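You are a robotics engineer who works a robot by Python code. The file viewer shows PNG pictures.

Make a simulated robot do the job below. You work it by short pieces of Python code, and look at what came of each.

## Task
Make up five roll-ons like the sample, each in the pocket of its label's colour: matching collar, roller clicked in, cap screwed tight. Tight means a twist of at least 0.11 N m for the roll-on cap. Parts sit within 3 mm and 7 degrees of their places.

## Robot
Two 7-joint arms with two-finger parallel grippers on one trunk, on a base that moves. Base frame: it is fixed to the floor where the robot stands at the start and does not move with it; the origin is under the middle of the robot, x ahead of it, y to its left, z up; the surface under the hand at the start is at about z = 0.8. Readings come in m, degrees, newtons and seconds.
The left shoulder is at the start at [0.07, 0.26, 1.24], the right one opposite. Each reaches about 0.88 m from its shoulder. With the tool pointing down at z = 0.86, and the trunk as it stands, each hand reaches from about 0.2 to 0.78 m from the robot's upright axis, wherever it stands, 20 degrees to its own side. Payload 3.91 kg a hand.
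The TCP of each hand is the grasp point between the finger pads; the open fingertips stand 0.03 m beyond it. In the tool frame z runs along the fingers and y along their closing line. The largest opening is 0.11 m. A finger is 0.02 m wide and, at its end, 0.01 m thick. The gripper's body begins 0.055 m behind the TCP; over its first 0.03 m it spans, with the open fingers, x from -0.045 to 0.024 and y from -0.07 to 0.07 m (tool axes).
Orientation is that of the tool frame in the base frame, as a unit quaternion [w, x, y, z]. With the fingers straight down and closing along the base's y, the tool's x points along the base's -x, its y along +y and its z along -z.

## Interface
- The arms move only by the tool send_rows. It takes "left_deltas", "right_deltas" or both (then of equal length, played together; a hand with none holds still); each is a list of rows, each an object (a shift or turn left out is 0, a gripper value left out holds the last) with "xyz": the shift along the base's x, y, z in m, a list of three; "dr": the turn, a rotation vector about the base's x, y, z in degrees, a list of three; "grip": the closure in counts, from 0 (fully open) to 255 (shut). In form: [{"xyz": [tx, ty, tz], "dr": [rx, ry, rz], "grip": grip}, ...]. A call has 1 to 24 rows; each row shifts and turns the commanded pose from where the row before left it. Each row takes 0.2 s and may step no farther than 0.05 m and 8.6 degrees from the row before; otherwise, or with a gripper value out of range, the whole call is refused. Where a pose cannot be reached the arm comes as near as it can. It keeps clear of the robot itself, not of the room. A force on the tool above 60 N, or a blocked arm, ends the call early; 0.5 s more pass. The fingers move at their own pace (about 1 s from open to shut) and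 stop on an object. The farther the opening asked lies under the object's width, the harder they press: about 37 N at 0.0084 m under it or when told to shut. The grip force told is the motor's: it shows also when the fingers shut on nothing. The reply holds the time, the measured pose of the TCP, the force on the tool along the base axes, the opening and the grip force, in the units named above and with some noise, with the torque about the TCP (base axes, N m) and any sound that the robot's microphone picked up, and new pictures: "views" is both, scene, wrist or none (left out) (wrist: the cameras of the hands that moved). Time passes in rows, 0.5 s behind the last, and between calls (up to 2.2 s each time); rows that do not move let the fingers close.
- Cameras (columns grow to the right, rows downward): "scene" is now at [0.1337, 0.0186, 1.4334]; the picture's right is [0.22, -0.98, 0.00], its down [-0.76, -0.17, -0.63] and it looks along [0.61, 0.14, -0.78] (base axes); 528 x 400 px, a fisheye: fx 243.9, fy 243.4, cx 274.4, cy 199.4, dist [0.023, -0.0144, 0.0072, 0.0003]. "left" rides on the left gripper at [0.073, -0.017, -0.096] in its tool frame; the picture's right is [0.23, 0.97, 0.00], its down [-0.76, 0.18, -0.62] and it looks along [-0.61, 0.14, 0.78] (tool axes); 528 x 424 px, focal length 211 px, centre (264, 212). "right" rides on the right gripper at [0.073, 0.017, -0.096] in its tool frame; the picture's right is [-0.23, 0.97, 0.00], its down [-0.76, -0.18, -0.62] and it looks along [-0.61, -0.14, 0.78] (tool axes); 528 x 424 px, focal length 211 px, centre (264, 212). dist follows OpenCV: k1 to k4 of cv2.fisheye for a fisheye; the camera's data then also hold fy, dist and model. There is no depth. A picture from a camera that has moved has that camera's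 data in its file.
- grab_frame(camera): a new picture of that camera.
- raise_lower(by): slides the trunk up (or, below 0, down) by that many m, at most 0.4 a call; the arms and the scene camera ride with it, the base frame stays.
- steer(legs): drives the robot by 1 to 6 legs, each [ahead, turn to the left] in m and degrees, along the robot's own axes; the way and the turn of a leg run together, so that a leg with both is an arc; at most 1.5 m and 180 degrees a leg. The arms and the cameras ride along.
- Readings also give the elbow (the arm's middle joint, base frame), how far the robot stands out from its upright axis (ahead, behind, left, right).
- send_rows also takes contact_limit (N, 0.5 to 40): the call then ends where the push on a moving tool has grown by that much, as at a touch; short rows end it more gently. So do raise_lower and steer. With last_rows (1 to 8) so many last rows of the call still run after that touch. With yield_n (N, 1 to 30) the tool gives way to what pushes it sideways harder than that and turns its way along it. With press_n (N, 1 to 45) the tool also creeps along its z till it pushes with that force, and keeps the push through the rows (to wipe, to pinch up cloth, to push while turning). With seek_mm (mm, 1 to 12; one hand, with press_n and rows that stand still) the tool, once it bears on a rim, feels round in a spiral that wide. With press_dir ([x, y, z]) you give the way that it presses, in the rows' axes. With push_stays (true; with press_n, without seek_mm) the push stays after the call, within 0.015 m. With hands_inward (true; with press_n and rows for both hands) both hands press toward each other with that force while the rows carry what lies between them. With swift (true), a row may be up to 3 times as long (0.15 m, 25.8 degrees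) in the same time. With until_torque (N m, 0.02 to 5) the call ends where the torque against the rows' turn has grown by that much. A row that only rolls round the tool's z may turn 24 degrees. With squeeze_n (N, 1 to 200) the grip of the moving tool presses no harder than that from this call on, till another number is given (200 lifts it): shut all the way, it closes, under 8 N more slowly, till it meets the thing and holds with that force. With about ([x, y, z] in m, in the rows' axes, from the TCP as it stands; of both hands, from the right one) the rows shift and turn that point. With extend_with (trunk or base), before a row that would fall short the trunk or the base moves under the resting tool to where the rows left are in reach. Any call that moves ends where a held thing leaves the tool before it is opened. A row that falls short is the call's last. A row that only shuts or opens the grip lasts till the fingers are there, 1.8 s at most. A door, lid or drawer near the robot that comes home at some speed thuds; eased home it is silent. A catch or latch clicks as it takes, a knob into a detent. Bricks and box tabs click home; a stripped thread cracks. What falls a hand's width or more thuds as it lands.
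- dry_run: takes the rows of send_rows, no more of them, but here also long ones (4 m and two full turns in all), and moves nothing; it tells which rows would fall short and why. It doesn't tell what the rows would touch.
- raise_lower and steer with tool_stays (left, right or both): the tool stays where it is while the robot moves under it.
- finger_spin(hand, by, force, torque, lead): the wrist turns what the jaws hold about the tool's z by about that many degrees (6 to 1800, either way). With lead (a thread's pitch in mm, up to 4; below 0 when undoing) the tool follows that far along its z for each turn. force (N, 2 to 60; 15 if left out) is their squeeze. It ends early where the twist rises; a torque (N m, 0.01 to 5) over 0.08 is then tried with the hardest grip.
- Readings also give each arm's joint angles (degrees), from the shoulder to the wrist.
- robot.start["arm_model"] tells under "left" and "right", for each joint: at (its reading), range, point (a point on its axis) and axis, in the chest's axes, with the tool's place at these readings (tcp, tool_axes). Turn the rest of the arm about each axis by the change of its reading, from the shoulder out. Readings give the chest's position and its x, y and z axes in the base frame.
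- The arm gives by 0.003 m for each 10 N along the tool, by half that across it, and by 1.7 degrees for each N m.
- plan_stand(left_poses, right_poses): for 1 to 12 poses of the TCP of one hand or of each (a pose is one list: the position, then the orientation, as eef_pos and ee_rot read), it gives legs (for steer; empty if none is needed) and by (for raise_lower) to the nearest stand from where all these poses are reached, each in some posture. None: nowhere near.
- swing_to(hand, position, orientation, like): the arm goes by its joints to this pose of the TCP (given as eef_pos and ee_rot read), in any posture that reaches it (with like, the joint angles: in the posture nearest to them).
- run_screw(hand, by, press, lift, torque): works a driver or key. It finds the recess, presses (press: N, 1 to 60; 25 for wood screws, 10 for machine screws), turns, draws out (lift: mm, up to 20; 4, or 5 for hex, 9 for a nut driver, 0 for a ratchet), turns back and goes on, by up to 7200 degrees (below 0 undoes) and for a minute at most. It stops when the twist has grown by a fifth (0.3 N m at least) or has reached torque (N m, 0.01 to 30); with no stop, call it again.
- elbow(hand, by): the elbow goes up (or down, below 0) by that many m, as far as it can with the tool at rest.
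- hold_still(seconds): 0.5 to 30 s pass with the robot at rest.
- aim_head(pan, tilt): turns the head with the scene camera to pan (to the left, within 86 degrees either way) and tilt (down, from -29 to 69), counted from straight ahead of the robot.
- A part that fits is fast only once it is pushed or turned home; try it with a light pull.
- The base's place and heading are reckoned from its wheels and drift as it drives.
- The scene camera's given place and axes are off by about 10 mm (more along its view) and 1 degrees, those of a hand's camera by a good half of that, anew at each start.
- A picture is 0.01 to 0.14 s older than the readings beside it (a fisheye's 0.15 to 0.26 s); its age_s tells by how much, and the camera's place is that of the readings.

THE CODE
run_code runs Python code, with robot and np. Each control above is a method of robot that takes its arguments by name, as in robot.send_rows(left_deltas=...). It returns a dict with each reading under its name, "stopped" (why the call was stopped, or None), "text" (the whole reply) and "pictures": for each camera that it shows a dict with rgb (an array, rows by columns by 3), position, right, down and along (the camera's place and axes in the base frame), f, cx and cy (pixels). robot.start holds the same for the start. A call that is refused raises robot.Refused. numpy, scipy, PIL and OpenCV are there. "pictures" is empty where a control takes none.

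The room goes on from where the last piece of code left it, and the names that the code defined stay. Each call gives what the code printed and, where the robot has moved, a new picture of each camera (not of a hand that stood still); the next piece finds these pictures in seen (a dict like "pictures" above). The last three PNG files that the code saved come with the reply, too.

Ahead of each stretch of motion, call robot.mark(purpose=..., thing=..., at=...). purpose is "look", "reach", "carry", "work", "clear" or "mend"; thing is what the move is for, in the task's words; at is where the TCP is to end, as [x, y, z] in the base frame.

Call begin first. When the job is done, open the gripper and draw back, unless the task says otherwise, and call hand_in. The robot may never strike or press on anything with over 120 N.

Request:
begin()

```text
The code runs in /workdir/runs/start0.
t: 0.0
left_eef_pos: [0.462, 0.4325, 1.0651]
left_ee_rot: [0.0, 0.0, 1.0, 0.001]
left_ft_force: [0.5, -0.3, -0.1]
left_torque: [0.0, 0.01, 0.02]
left_opening: 0.1102
left_grip_force: 0.0
left_joint angles: [121.1, -10.8, 116.0, 112.1, 60.6, 21.2, 170.2]
left_elbow: [0.4006, 0.2174, 1.4232]
right_eef_pos: [0.4555, -0.02, 1.1267]
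right_ee_rot: [0.0, 0.001, 1.0, 0.0]
right_ft_force: [-0.3, 0.1, 0.2]
right_torque: [-0.01, -0.03, 0.03]
right_opening: 0.1101
right_grip_force: 0.0
right_joint angles: [117.6, 4.0, -97.3, 101.4, -79.1, 25.9, -171.9]
right_elbow: [0.4097, -0.2566, 1.4123]
trunk travel left (down, up): [-0.75, 0.19]
robot x, y, heading: [0.0006, 0.0032, 0.4]
stands out: [0.507, 0.284, 0.503, 0.327]
chest position: [0.0003, -0.0001, 1.2398]
chest axes: [[1.0, 0.0, -0.0002], [0.0, 1.0, -0.0001], [0.0002, 0.0001, 1.0]]
head pan, tilt: [12.5, 51.1]
at 0 s; pictures: scene, right, left
```

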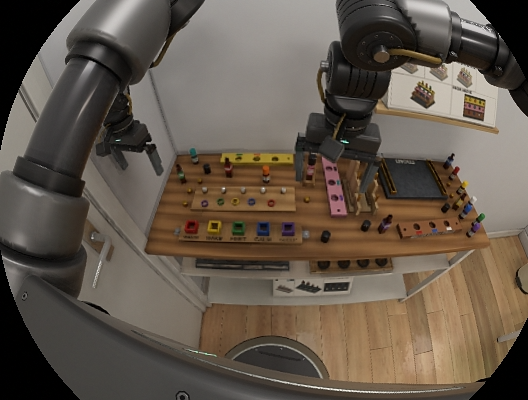

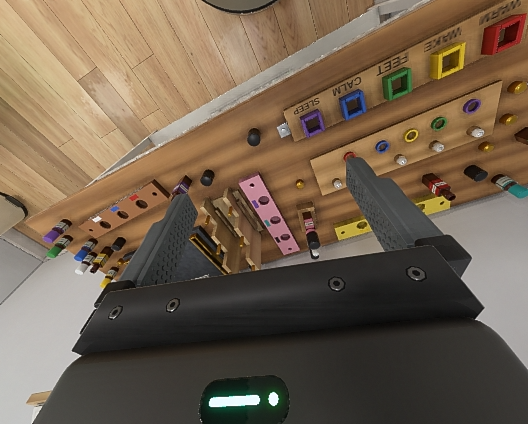

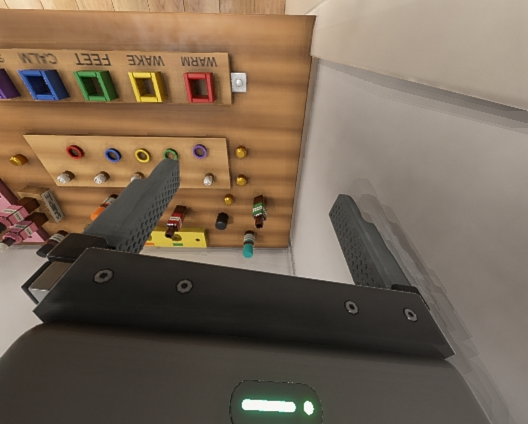

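```python
from PIL import Image
import cv2
print(robot.start.keys())
print({k:v for k,v in robot.start.items() if k not in('pictures','text')})
P=robot.start['pictures']
for k,p in P.items():
    print(k,{a:b for a,b in p.items() if a!='rgb'})
def sv(p,name,box=None,s=3):
    im=Image.fromarray(p['rgb'])
    if box: im=im.crop(box)
    im=im.resize((int(im.width*s),int(im.height*s)),Image.BICUBIC); im.save(name)
sv(P['scene'],'a.png',(135,130,335,270),7)
sv(P['scene'],'b.png',(300,130,500,270),7)
sv(P['scene'],'c.png',(360,40,528,150),7)
```

```text
dict_keys(['stopped', 'text', 't', 'left_eef_pos', 'left_ee_rot', 'left_ft_force', 'left_torque', 'left_opening', 'left_grip_force', 'left_joint angles', 'left_elbow', 'right_eef_pos', 'right_ee_rot', 'right_ft_force', 'right_torque', 'right_opening', 'right_grip_force', 'right_joint angles', 'right_elbow', 'trunk travel left (down, up)', 'robot x, y, heading', 'stands out', 'chest position', 'chest axes', 'head pan, tilt', 'pictures', 'arm_model'])
{'stopped': None, 't': 0.0, 'left_eef_pos': [0.462, 0.4325, 1.0651], 'left_ee_rot': [0.0, 0.0, 1.0, 0.001], 'left_ft_force': [0.5, -0.3, -0.1], 'left_torque': [0.0, 0.01, 0.02], 'left_opening': 0.1102, 'left_grip_force': 0.0, 'left_joint angles': [121.1, -10.8, 116.0, 112.1, 60.6, 21.2, 170.2], 'left_elbow': [0.4006, 0.2174, 1.4232], 'right_eef_pos': [0.4555, -0.02, 1.1267], 'right_ee_rot': [0.0, 0.001, 1.0, 0.0], 'right_ft_force': [-0.3, 0.1, 0.2], 'right_torque': [-0.01, -0.03, 0.03], 'right_opening': 0.1101, 'right_grip_force': 0.0, 'right_joint angles': [117.6, 4.0, -97.3, 101.4, -79.1, 25.9, -171.9], 'right_elbow': [0.4097, -0.2566, 1.4123], 'trunk travel left (down, up)': [-0.75, 0.19], 'robot x, y, heading': [0.0006, 0.0032, 0.4], 'stands out': [0.507, 0.284, 0.503, 0.327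], 'chest position': [0.0003, -0.0001, 1.2398], 'chest axes': [[1.0, 0.0, -0.0002], [0.0, 1.0, -0.0001], [0.0002, 0.0001, 1.0]], 'head pan, tilt': [12.5, 51.1], 'arm_model': {'left': {'at': [121.15, -10.81, 116.0, 112.12, 60.56, 21.24, 170.18], 'range': [[-66.0, 170.0], [-23.0, 147.0], [-147.0, 147.0], [2.0, 144.0], [-84.0, 84.0], [-115.0, 115.0], [-172.0, 172.0]], 'point': [[0.0698, 0.1877, 0.0001], [0.0698, 0.26, 0.0001], [0.1652, 0.2387, 0.0578], [0.3993, 0.2164, 0.1835], [0.4341, 0.4276, 0.0885], [0.4618, 0.4324, 0.0162], [0.4618, 0.4324, -0.0388]], 'axis': [[0.0, -1.0, -0.0001], [-0.5174, -0.0001, 0.8557], [-0.8405, 0.1876, -0.5082], [-0.3948, 0.4304, 0.8117], [-0.9184, -0.1587, -0.3625], [-0.1703, 0.9854, 0.0], [-0.0002, -0.0001, 1.0]], 'slides': [False, False, False, False, False, False, False], 'tcp': [0.4619, 0.4324, -0.1738], 'tool_axes': [[-1.0, 0.0002, -0.0002], [0.0002, 1.0, 0.0001], [0.0002, 0.0001, -1.0]]}, 'right': {'at': [117.62, 4.01, -97.32, 101.36, -79.08, 25.94, -171.93], 'range': [[-66.0, 170.0], [-23.0, 147.0], [-147.0, 147.0], [2.0, 144.0], [-84.0, 84.0], [-115.0, 115.0], [-172.0, 172.0]], 'point': [[0.0698, -0.1879, 0.0001], [0.0698, -0.2603, 0.0001], [0.1701, -0.2682, 0.0526], [0.4079, -0.2561, 0.1726], [0.4225, -0.0238, 0.1467], [0.4561, -0.019, 0.077], [0.4561, -0.019, 0.022]], 'axis': [[0.0, -1.0, -0.0001], [0.4638, 0.0001, -0.8859], [0.8838, -0.0699, 0.4627], [-0.4521, 0.127, 0.8829], [0.8902, 0.1264, 0.4377], [-0.1406, 0.9901, 0.0001], [0.0002, 0.0002, -1.0]], 'slides': [False, False, False, False, False, False, False], 'tcp': [0.4562, -0.019, -0.113], 'tool_axes': [[-1.0, -0.0002, -0.0002], [-0.0002, 1.0, 0.0002], [0.0002, 0.0002, -1.0]]}}}
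scene {'position': array([0.1337, 0.0186, 1.4334]), 'right': array([ 2.161e-01, -9.764e-01,  1.000e-04]), 'down': array([-0.7596, -0.1682, -0.6283]), 'along': array([ 0.6134,  0.1357, -0.778 ]), 'f': 243.9, 'cx': 274.4, 'cy': 199.4, 'fy': 243.4, 'dist': array([ 0.023 , -0.0144,  0.0072,  0.0003]), 'model': 'fisheye', 'age_s': 0.259}
right {'position': array([ 0.3828, -0.0025,  1.2224]), 'right': array([0.2267, 0.974 , 0.0021]), 'down': array([ 0.7611, -0.1785,  0.6235]), 'along': array([ 0.6076, -0.1397, -0.7818]), 'f': 211.1, 'cx': 264.0, 'cy': 212.0, 'age_s': 0.036}
left {'position': array([0.389 , 0.4159, 1.1615]), 'right': array([-0.228 ,  0.9737,  0.0012]), 'down': array([0.7617, 0.1775, 0.6231]), 'along': array([ 0.6064,  0.143 , -0.7822]), 'f': 211.1, 'cx': 264.0, 'cy': 212.0, 'age_s': 0.038}
at 0 s; pictures: a.png, b.png, c.png
```

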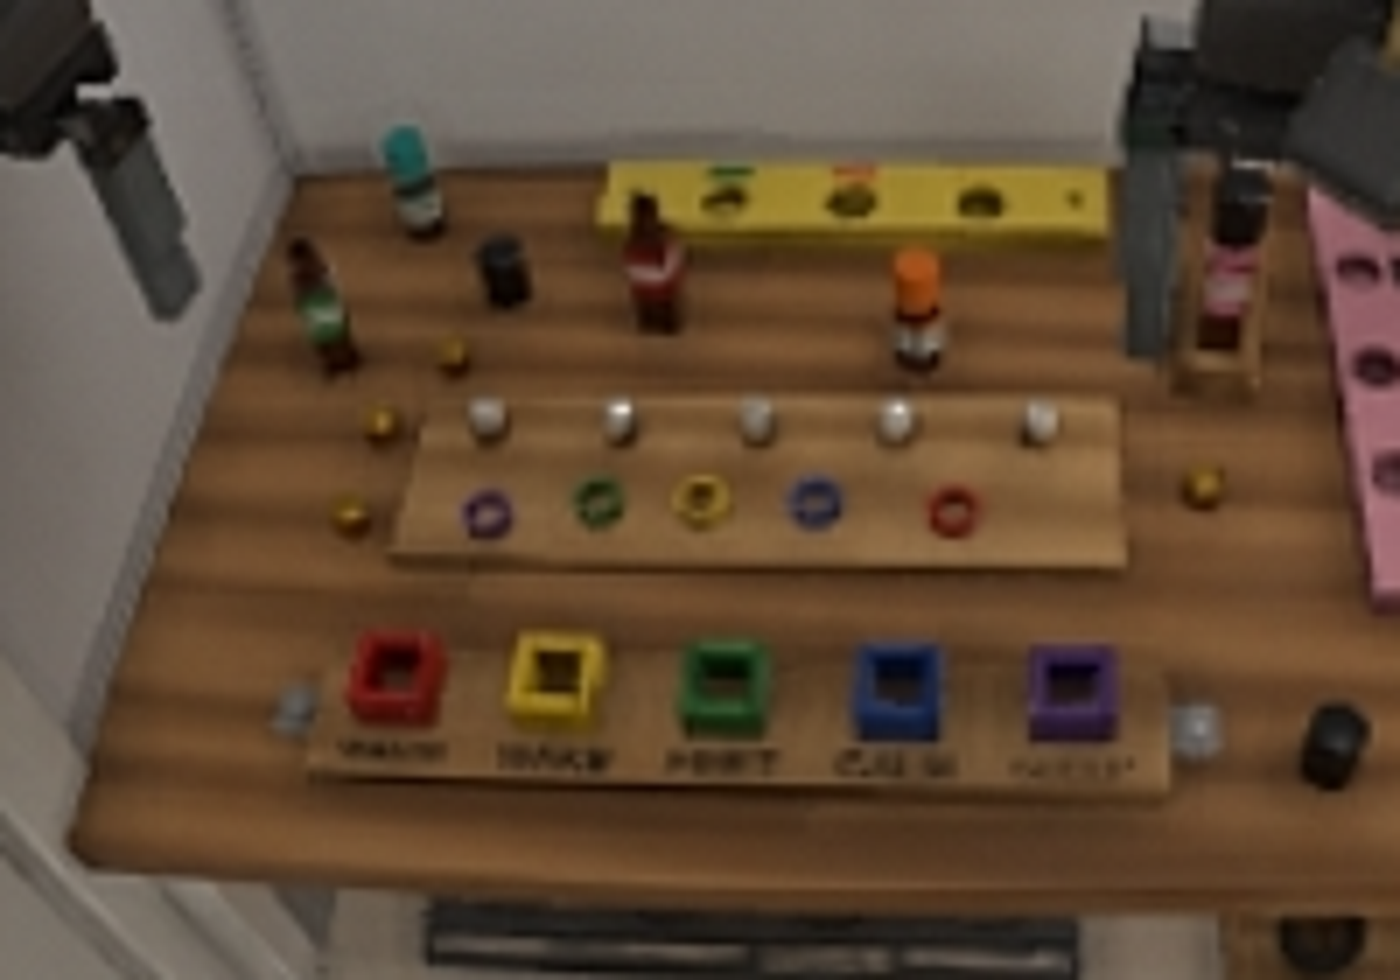

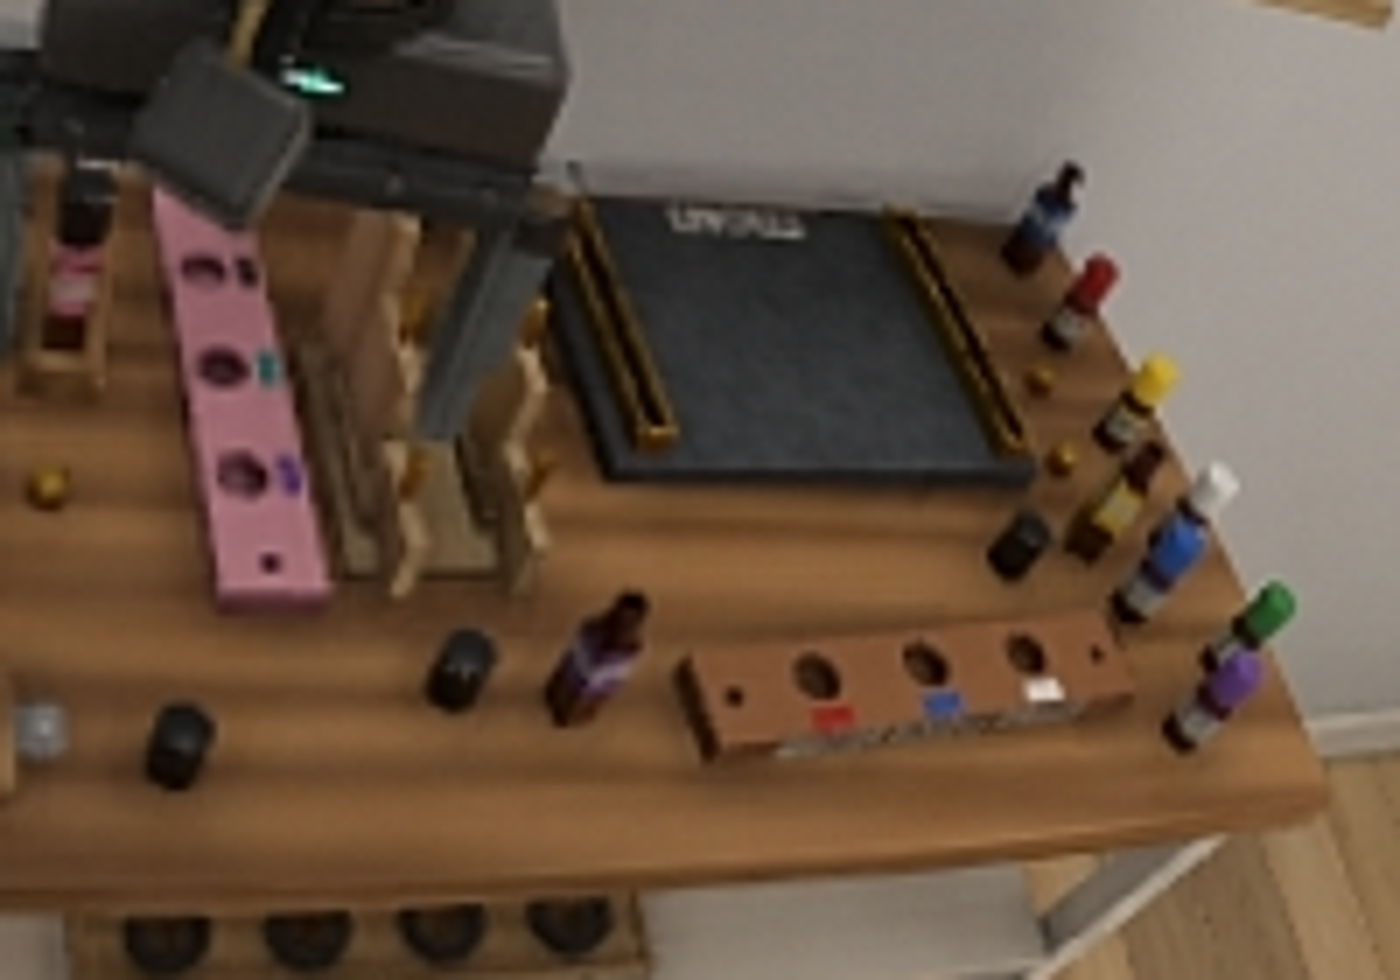

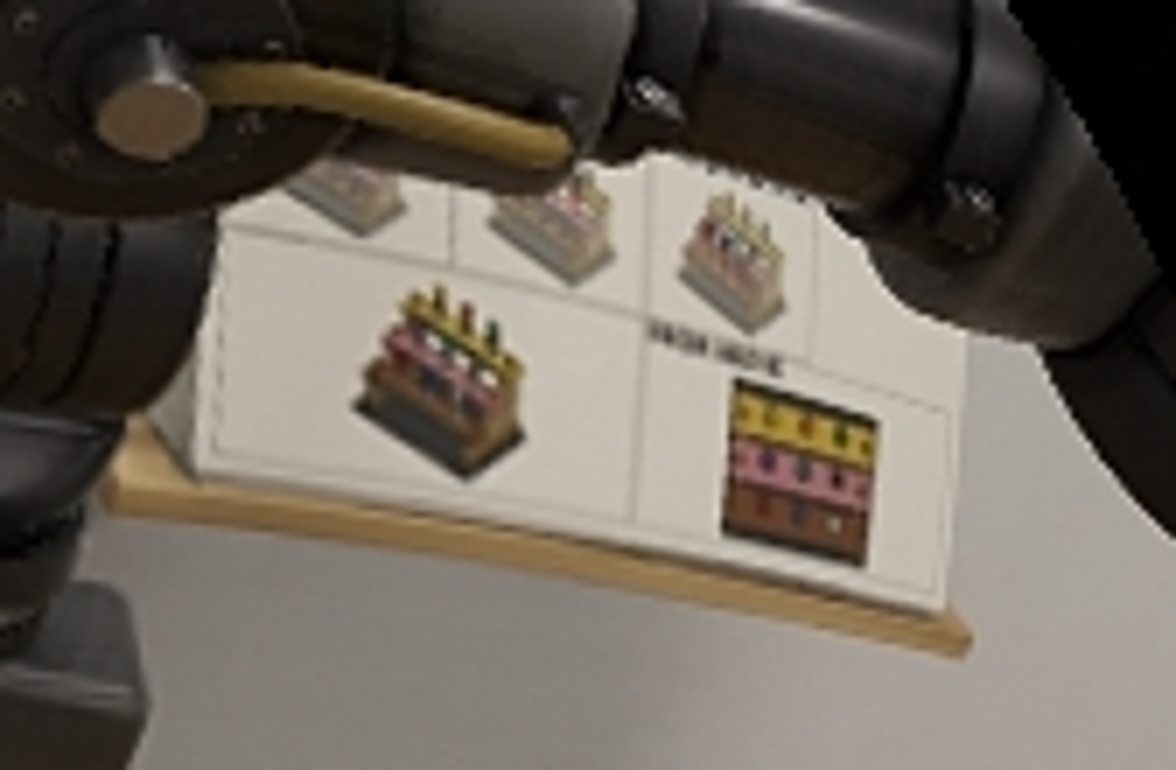

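```python
sv(P['left'],'a.png',(0,40,300,270),5)
sv(P['right'],'b.png',(264,0,528,270),5)
sv(P['right'],'c.png',(20,110,340,310),5)
```

```text
at 0 s; pictures: a.png, b.png, c.png
```

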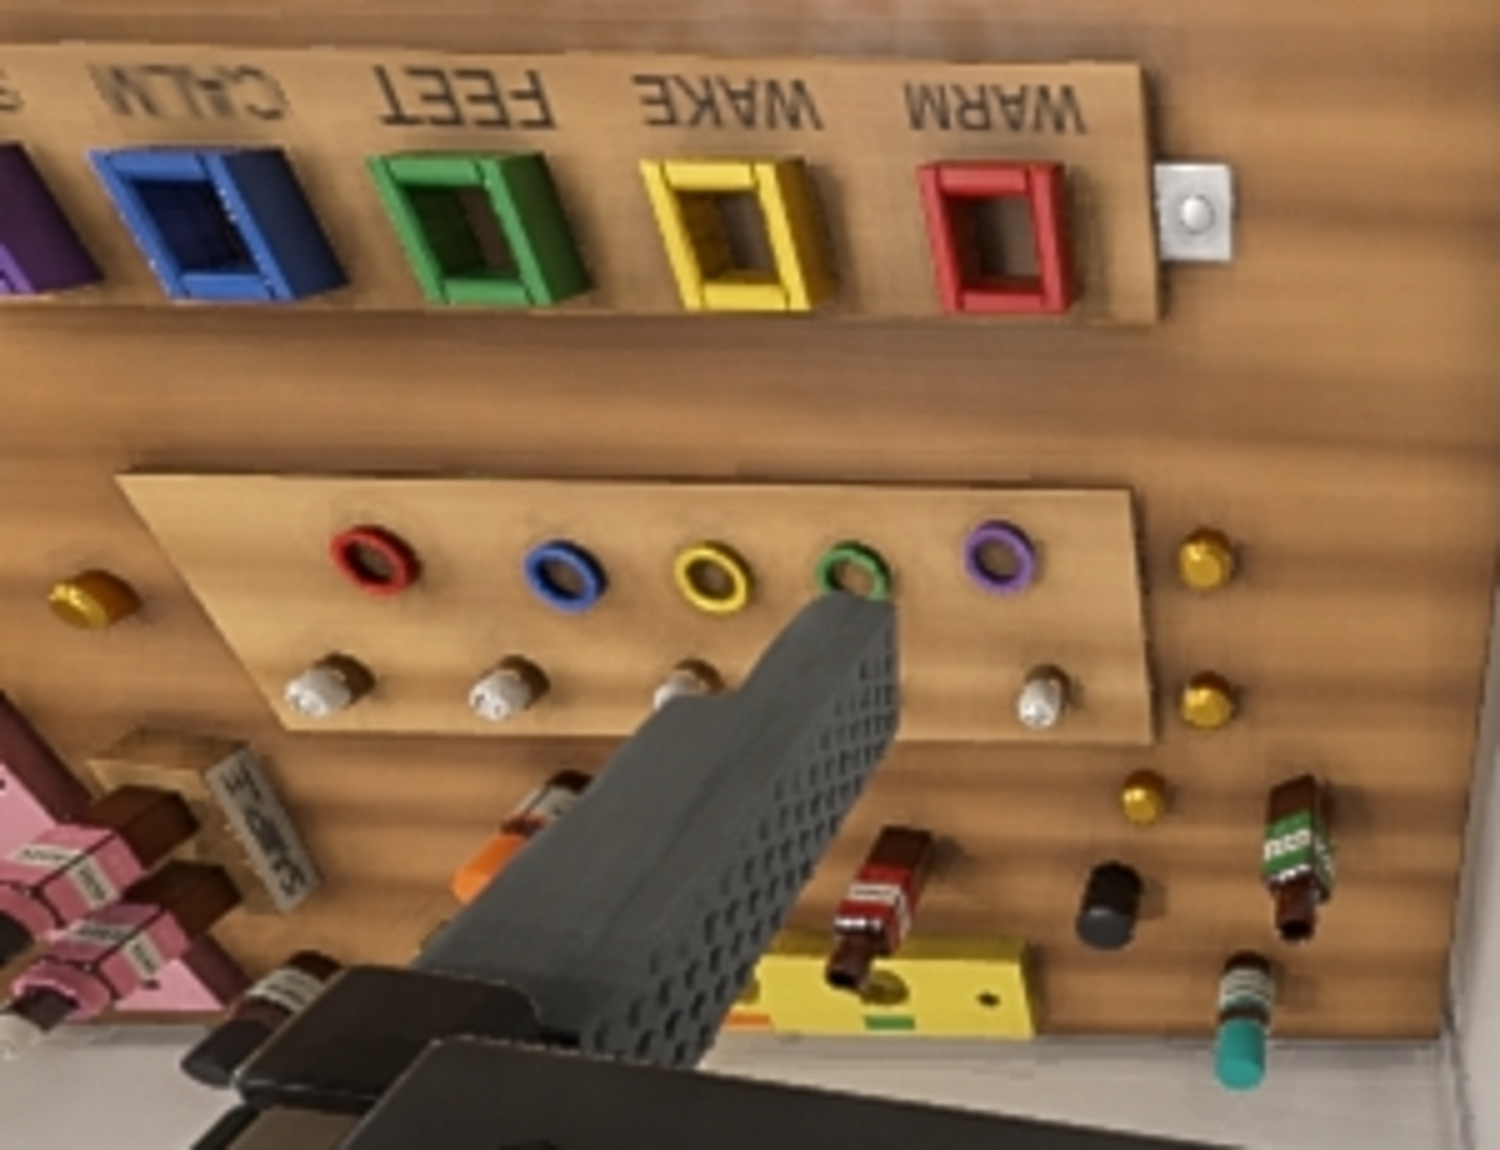

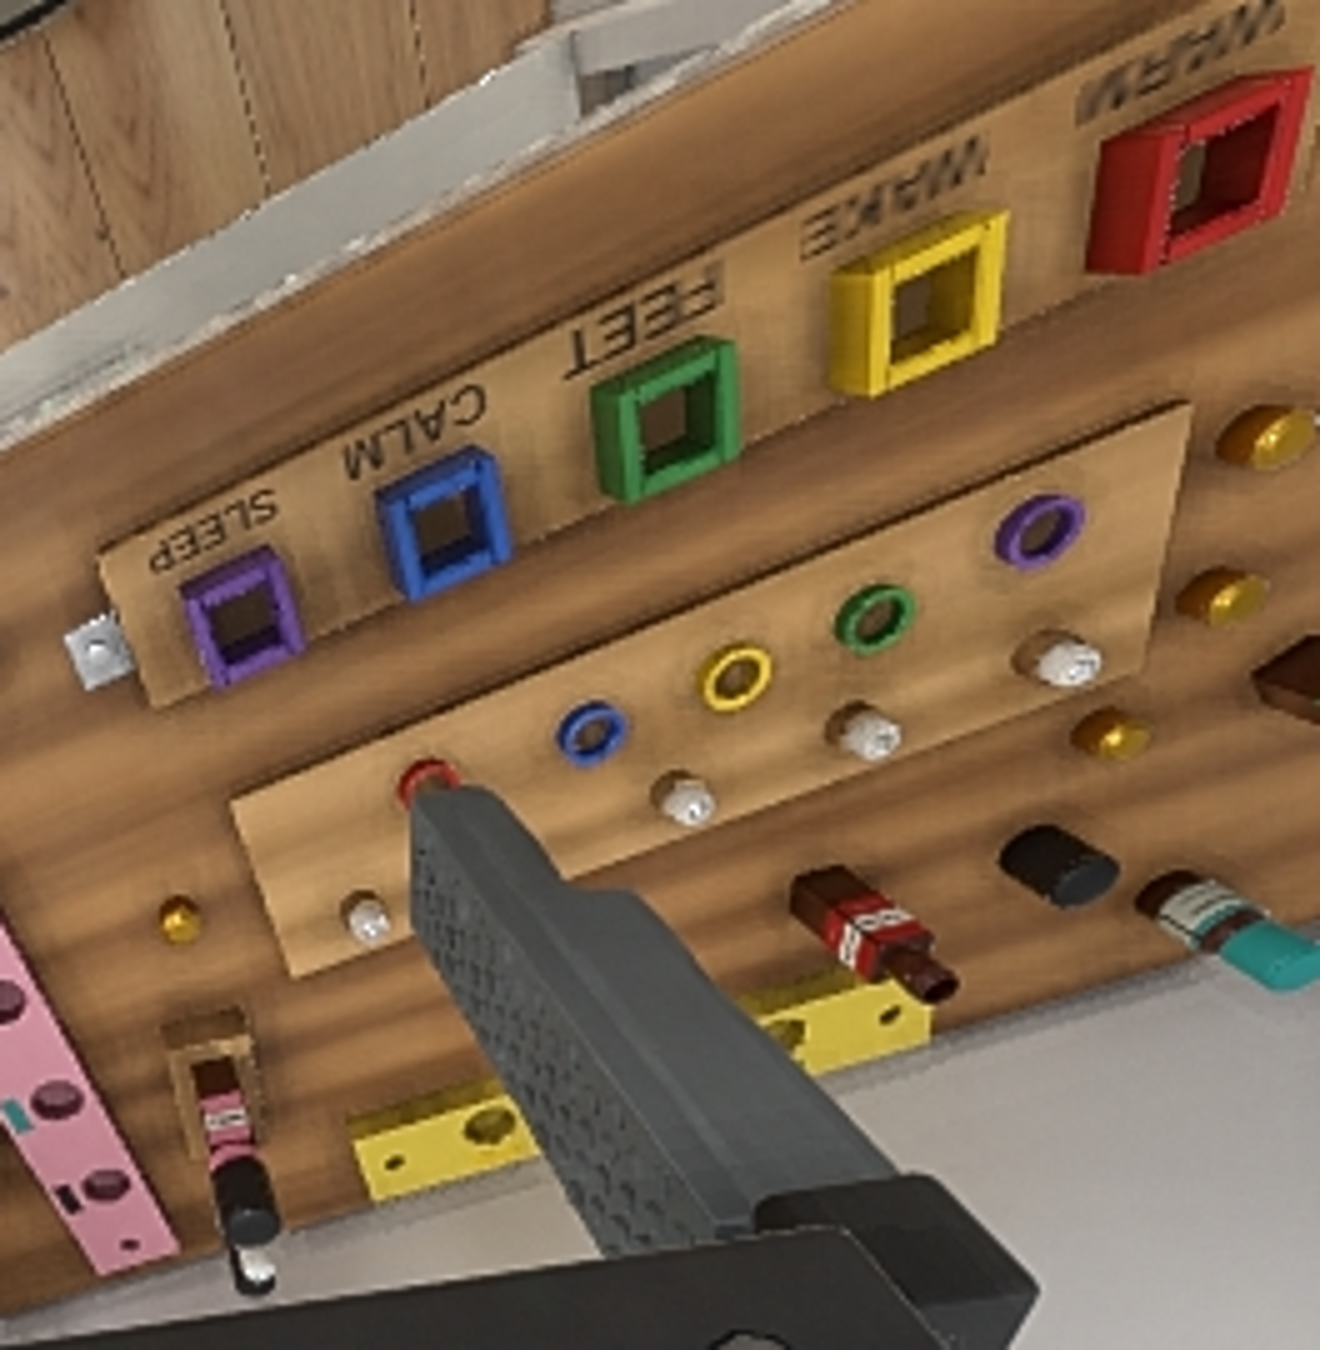

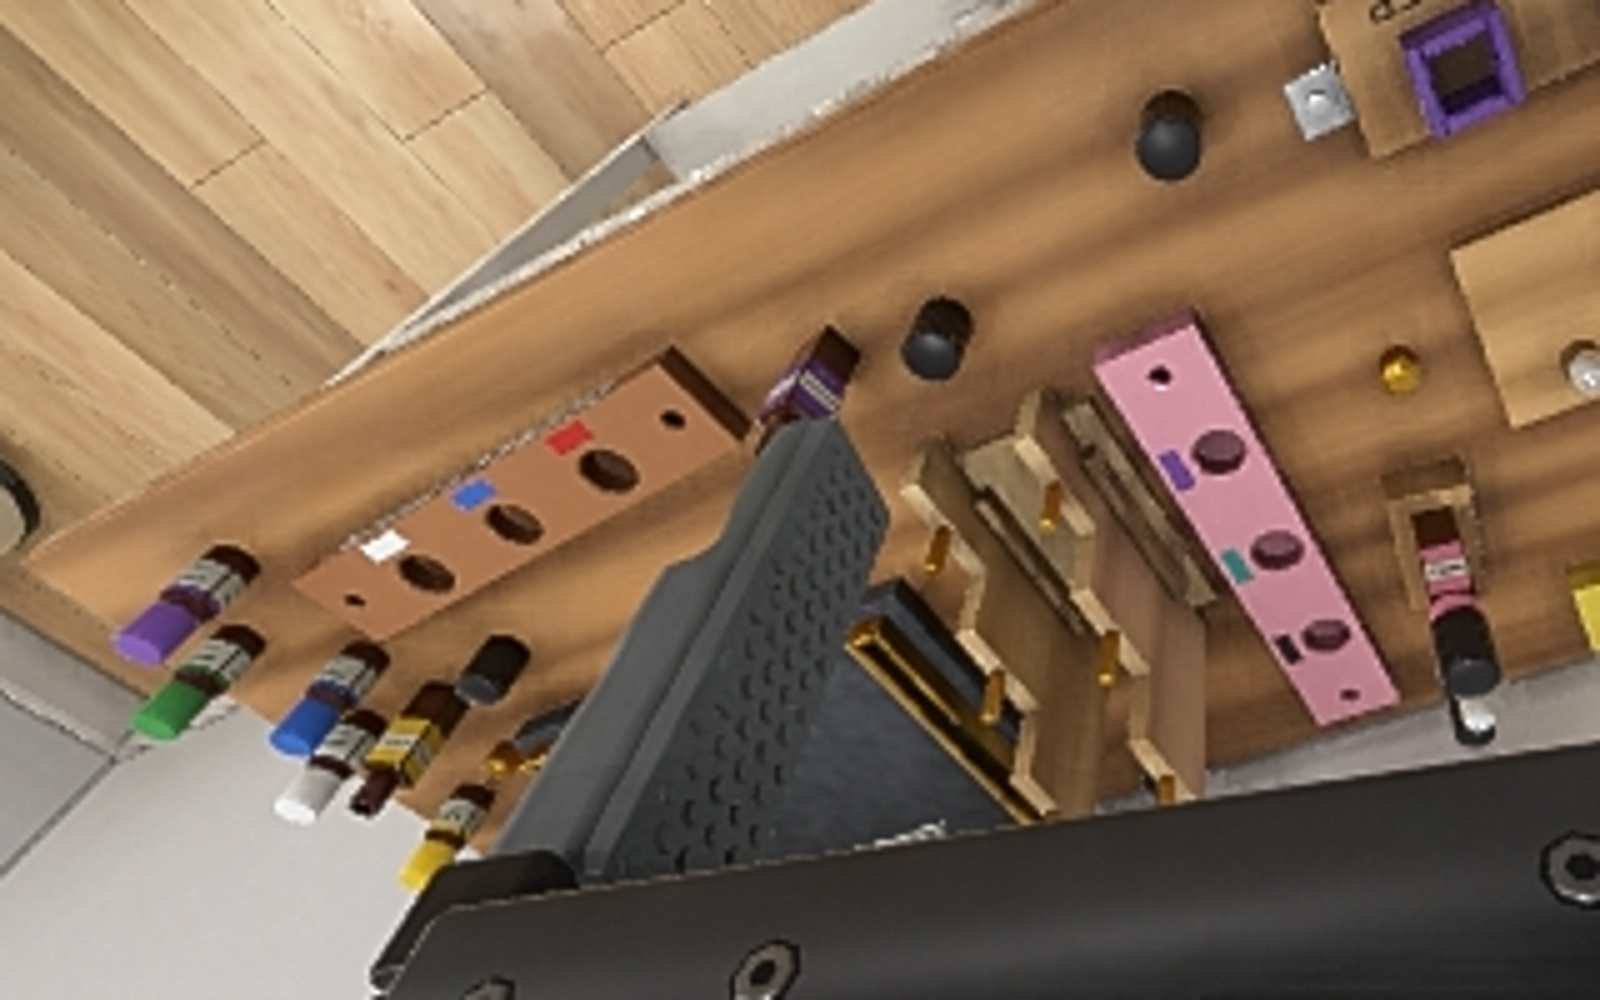

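```python
from scipy.spatial.transform import Rotation as Rot
def avg(cam,n=8):
    fr=[robot.grab_frame(camera=cam) for _ in range(n)]
    ps=[f['pictures'][cam] for f in fr]
    p=dict(ps[-1]); p['rgb']=np.mean([q['rgb'].astype(float) for q in ps],0).round().astype(np.uint8)
    for k in ('position','right','down','along'): p[k]=np.mean([q[k] for q in ps],0)
    p['reply']={k:v for k,v in fr[-1].items() if k!='pictures'}
    return p
S0=avg('scene');L0=avg('left');R0=avg('right')
print(L0['reply'])
def ray(p,u,v):
    x=(u-p['cx'])/p['f']; y=(v-p['cy'])/p.get('fy',p['f'])
    if p.get('model')=='fisheye':
        td=np.hypot(x,y); t=td; k=p['dist']
        for _ in range(20): t=td/(1+k[0]*t**2+k[1]*t**4+k[2]*t**6+k[3]*t**8)
        s=np.sin(t)/max(td,1e-9); d=np.array([x*s,y*s,np.cos(t)])
    else: d=np.array([x,y,1.]); d/=np.linalg.norm(d)
    return d[0]*p['right']+d[1]*p['down']+d[2]*p['along']
def proj(p,X):
    X=np.asarray(X,float)-p['position']; x=X@p['right'];y=X@p['down'];z=X@p['along']
    if p.get('model')=='fisheye':
        r=np.hypot(x,y); t=np.arctan2(r,z); k=p['dist']; td=t*(1+k[0]*t**2+k[1]*t**4+k[2]*t**6+k[3]*t**8)
        return np.stack([p['cx']+p['f']*td*x/r,p['cy']+p['fy']*td*y/r],-1)
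    return np.stack([p['cx']+p['f']*x/z,p['cy']+p['f']*y/z],-1)
def onz(p,u,v,z):
    d=ray(p,u,v); return p['position']+d*(z-p['position'][2])/d[2]
def tri(obs):
    A=np.zeros((3,3));b=np.zeros(3)
    for p,u,v in obs:
        d=ray(p,u,v);M=np.eye(3)-np.outer(d,d);A+=M;b+=M@p['position']
    X=np.linalg.solve(A,b); return X,[np.round(proj(p,X)-[u,v],1) for p,u,v in obs]
def ortho(p,z,xr,yr,res=0.001):
    xs=np.arange(xr[1],xr[0],-res); ys=np.arange(yr[1],yr[0],-res)
    X,Y=np.meshgrid(xs,ys,indexing='ij'); uv=proj(p,np.stack([X,Y,np.full_like(X,z)],-1)).astype(np.float32)
    return cv2.remap(p['rgb'],uv[...,0],uv[...,1],cv2.INTER_CUBIC)
np.set_printoptions(precision=4,suppress=True,linewidth=160)
# crop px -> pixel
def cp(box,s,x,y): return (box[0]+(x+.5)/s-.5,box[1]+(y+.5)/s-.5)
sa=lambda x,y:(S0,)+cp((135,130),7,x,y); sb=lambda x,y:(S0,)+cp((300,130),7,x,y)
la=lambda x,y:(L0,)+cp((0,40),5,x,y); rb=lambda x,y:(R0,)+cp((264,0),5,x,y); rc=lambda x,y:(R0,)+cp((20,110),5,x,y)
for n,o in dict(purple=[sa(488,514),la(1000,557),rb(1041,531)],green=[sa(598,501),la(853,574),rb(876,619)],yellow=[sa(701,499),la(712,577),rb(736,678)],blue=[sa(816,501),la(563,577),rb(593,734)],red=[sa(953,511),la(371,560)],
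  c1=[sa(388,556),la(1131,490),rb(1190,404)],c2=[sa(1127,560),la(117,476),rb(231,801)],c3=[sa(1118,400),la(287,729),rb(294,976)],
  redtop=[sa(642,200),la(846,975),rb(938,987)],cap=[sa(499,250),la(1106,922),rb(1088,880)]).items():
    print(n,*tri(o))
Image.fromarray(ortho(S0,0.8,(0.25,0.8),(-0.7,0.6),0.0008)).save('a.png')
sv(S0,'b.png',(280,130,420,230),10)
```

```text
{'stopped': None, 'text': 'taken', 'taken': ''}
purple [0.5528 0.343  0.8148] [array([1.3, 1.2]), array([ 0.7, -0.1]), array([3.6, 0.9])]
green [0.5714 0.2937 0.815 ] [array([1.3, 1.2]), array([0.5, 0.4]), array([3.2, 0.6])]
yellow [0.5829 0.2463 0.8156] [array([1.1, 1.2]), array([0.3, 0.2]), array([2.8, 0.8])]
blue [0.5949 0.1951 0.814 ] [array([0.8, 1.1]), array([ 0.1, -0.2]), array([2.1, 1.1])]
red [0.6024 0.1347 0.8179] [array([-0.1,  0.3]), array([-0.2,  0.6])]
c1 [0.5226 0.3838 0.8085] [array([1.7, 1.2]), array([1. , 0.2]), array([4.7, 0.2])]
c2 [0.596  0.0513 0.8062] [array([0.1, 1.5]), array([-1.,  0.]), array([1.3, 1.8])]
c3 [0.6917 0.0716 0.8068] [array([0.1, 1.4]), array([-0.5,  0.2]), array([1. , 1.5])]
redtop [0.7001 0.3084 0.8829] [array([1. , 2.3]), array([0.3, 1.3]), array([3.2, 1.9])]
cap [0.6991 0.3966 0.8338] [array([0.9, 2.3]), array([0.2, 1.7]), array([3.2, 1.5])]
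at 0 s; pictures: a.png, b.png
```

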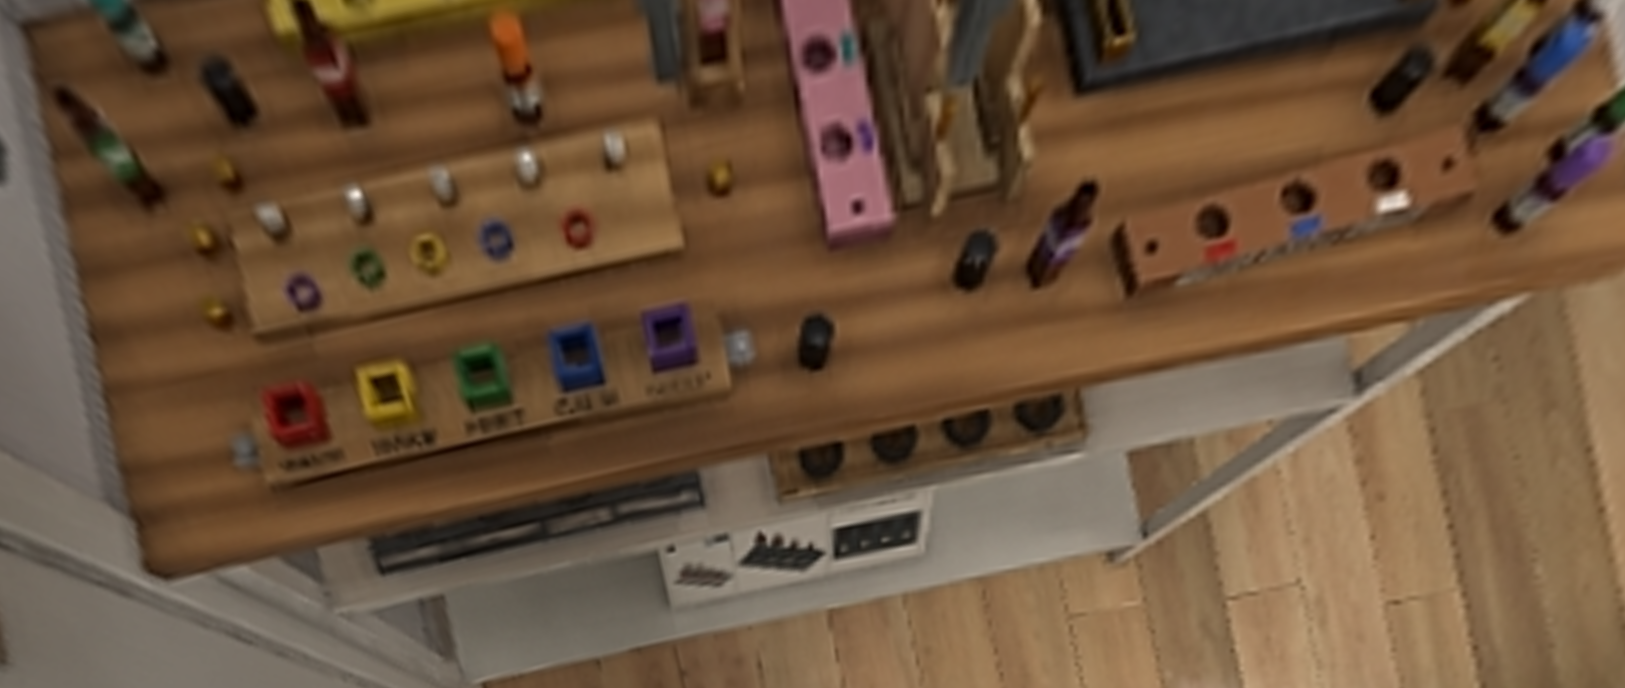

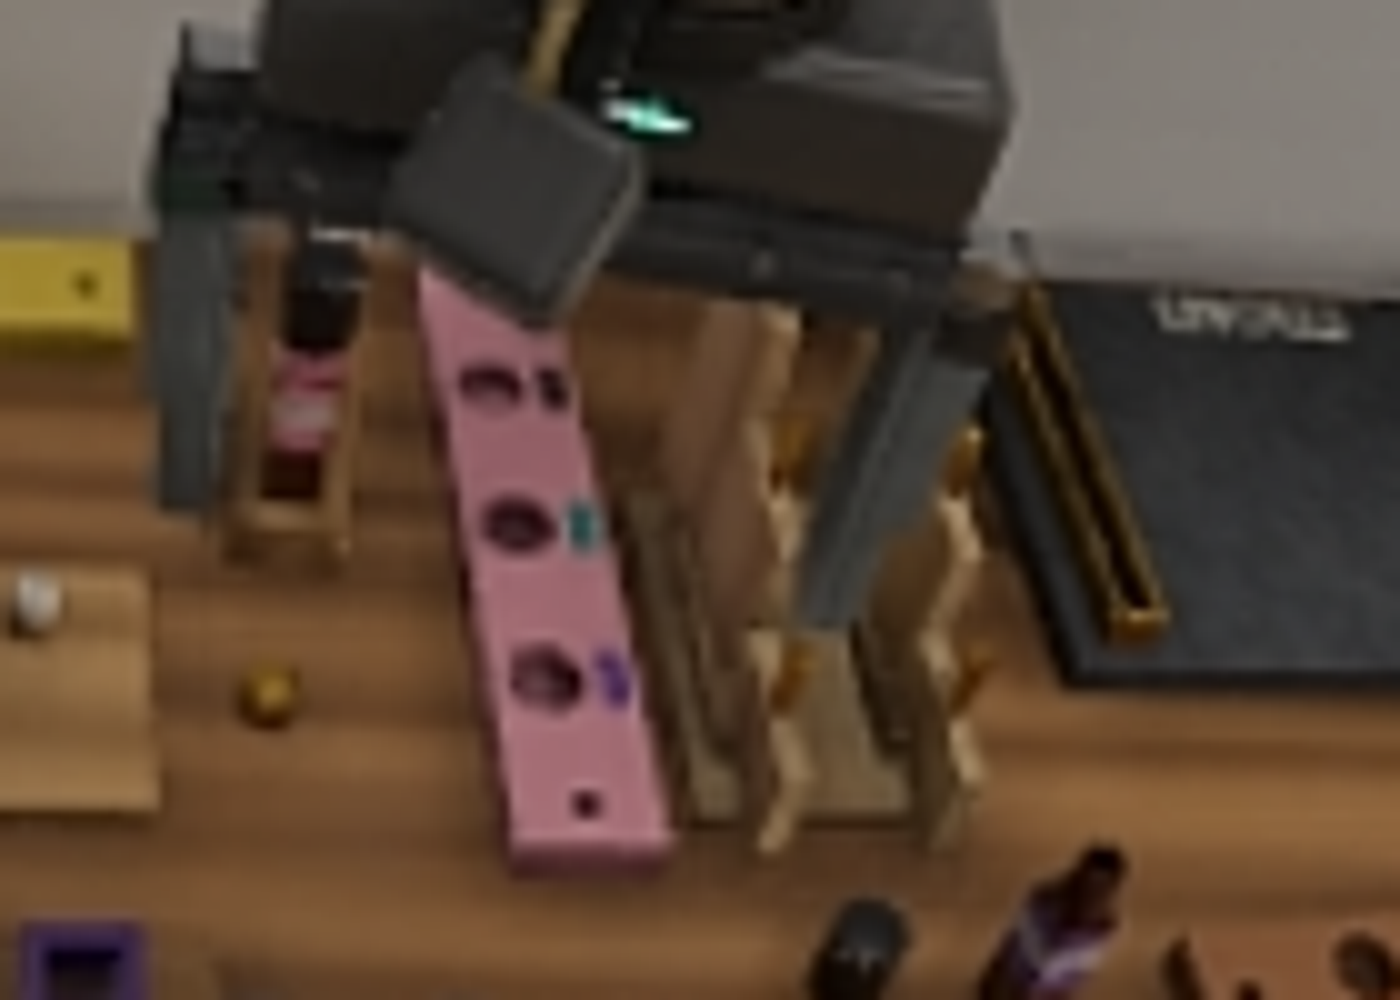

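```python
Image.fromarray(ortho(S0,0.8,(0.3,1.1),(-0.75,0.6),0.0008)).save('a.png')
for n,o in dict(green=sa(340,362),red=sa(659,322),capA=sa(508,292),capB=sb(175,770),capC=sb(453,695),capD=sb(1010,565),purple=sb(570,710),yellow=sb(1085,548),blue=sb(1020,262),
   tFL=sa(75,860),tBL=sa(298,178),tFR=sb(1330,800),tBR=sb(1045,230),whitebot=sb(1165,560),bluebot=sb(1130,612),yelbot=sb(1108,440),redbot=sb(1055,340),teal=sa(428,228),orange=sa(918,357),
   side1=sb(400,590),side2=sb(520,590)).items():
    print(n,onz(*o,0.8))
for n,o in dict(red=sa(396,660),yel=sa(555,660),gr=sa(724,666),bl=sa(897,668),pu=sa(1073,672)).items(): print(n,onz(*o,0.835))
sv(S0,'b.png',(420,140,500,250),12)
sv(R0,'c.png',(30,200,150,300),12)
```

```text
green [0.6445 0.4805 0.8   ]
red [0.707  0.3176 0.8   ]
capA [0.7122 0.4082 0.8   ]
capB [ 0.514  -0.0516  0.8   ]
capC [ 0.5771 -0.1759  0.8   ]
capD [ 0.7202 -0.5108  0.8   ]
purple [ 0.5795 -0.2336  0.8   ]
yellow [ 0.7443 -0.5711  0.8   ]
blue [ 0.9896 -0.5953  0.8   ]
tFL [0.3383 0.4759 0.8   ]
tBL [0.7798 0.5814 0.8   ]
tFR [ 0.5974 -0.7168  0.8   ]
tBR [ 1.0328 -0.6305  0.8   ]
whitebot [ 0.7481 -0.6337  0.8   ]
bluebot [ 0.7033 -0.5926  0.8   ]
yelbot [ 0.8372 -0.6177  0.8   ]
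redbot [ 0.9183 -0.6013  0.8   ]
teal [0.7522 0.4771 0.8   ]
orange [0.7109 0.1781 0.8   ]
side1 [ 0.6318 -0.1495  0.8   ]
side2 [ 0.6442 -0.2104  0.8   ]
red [0.4579 0.3485 0.835 ]
yel [0.4749 0.2788 0.835 ]
gr [0.4889 0.2067 0.835 ]
bl [0.5042 0.1355 0.835 ]
pu [0.5181 0.0635 0.835 ]
at 0 s; pictures: a.png, b.png, c.png
```

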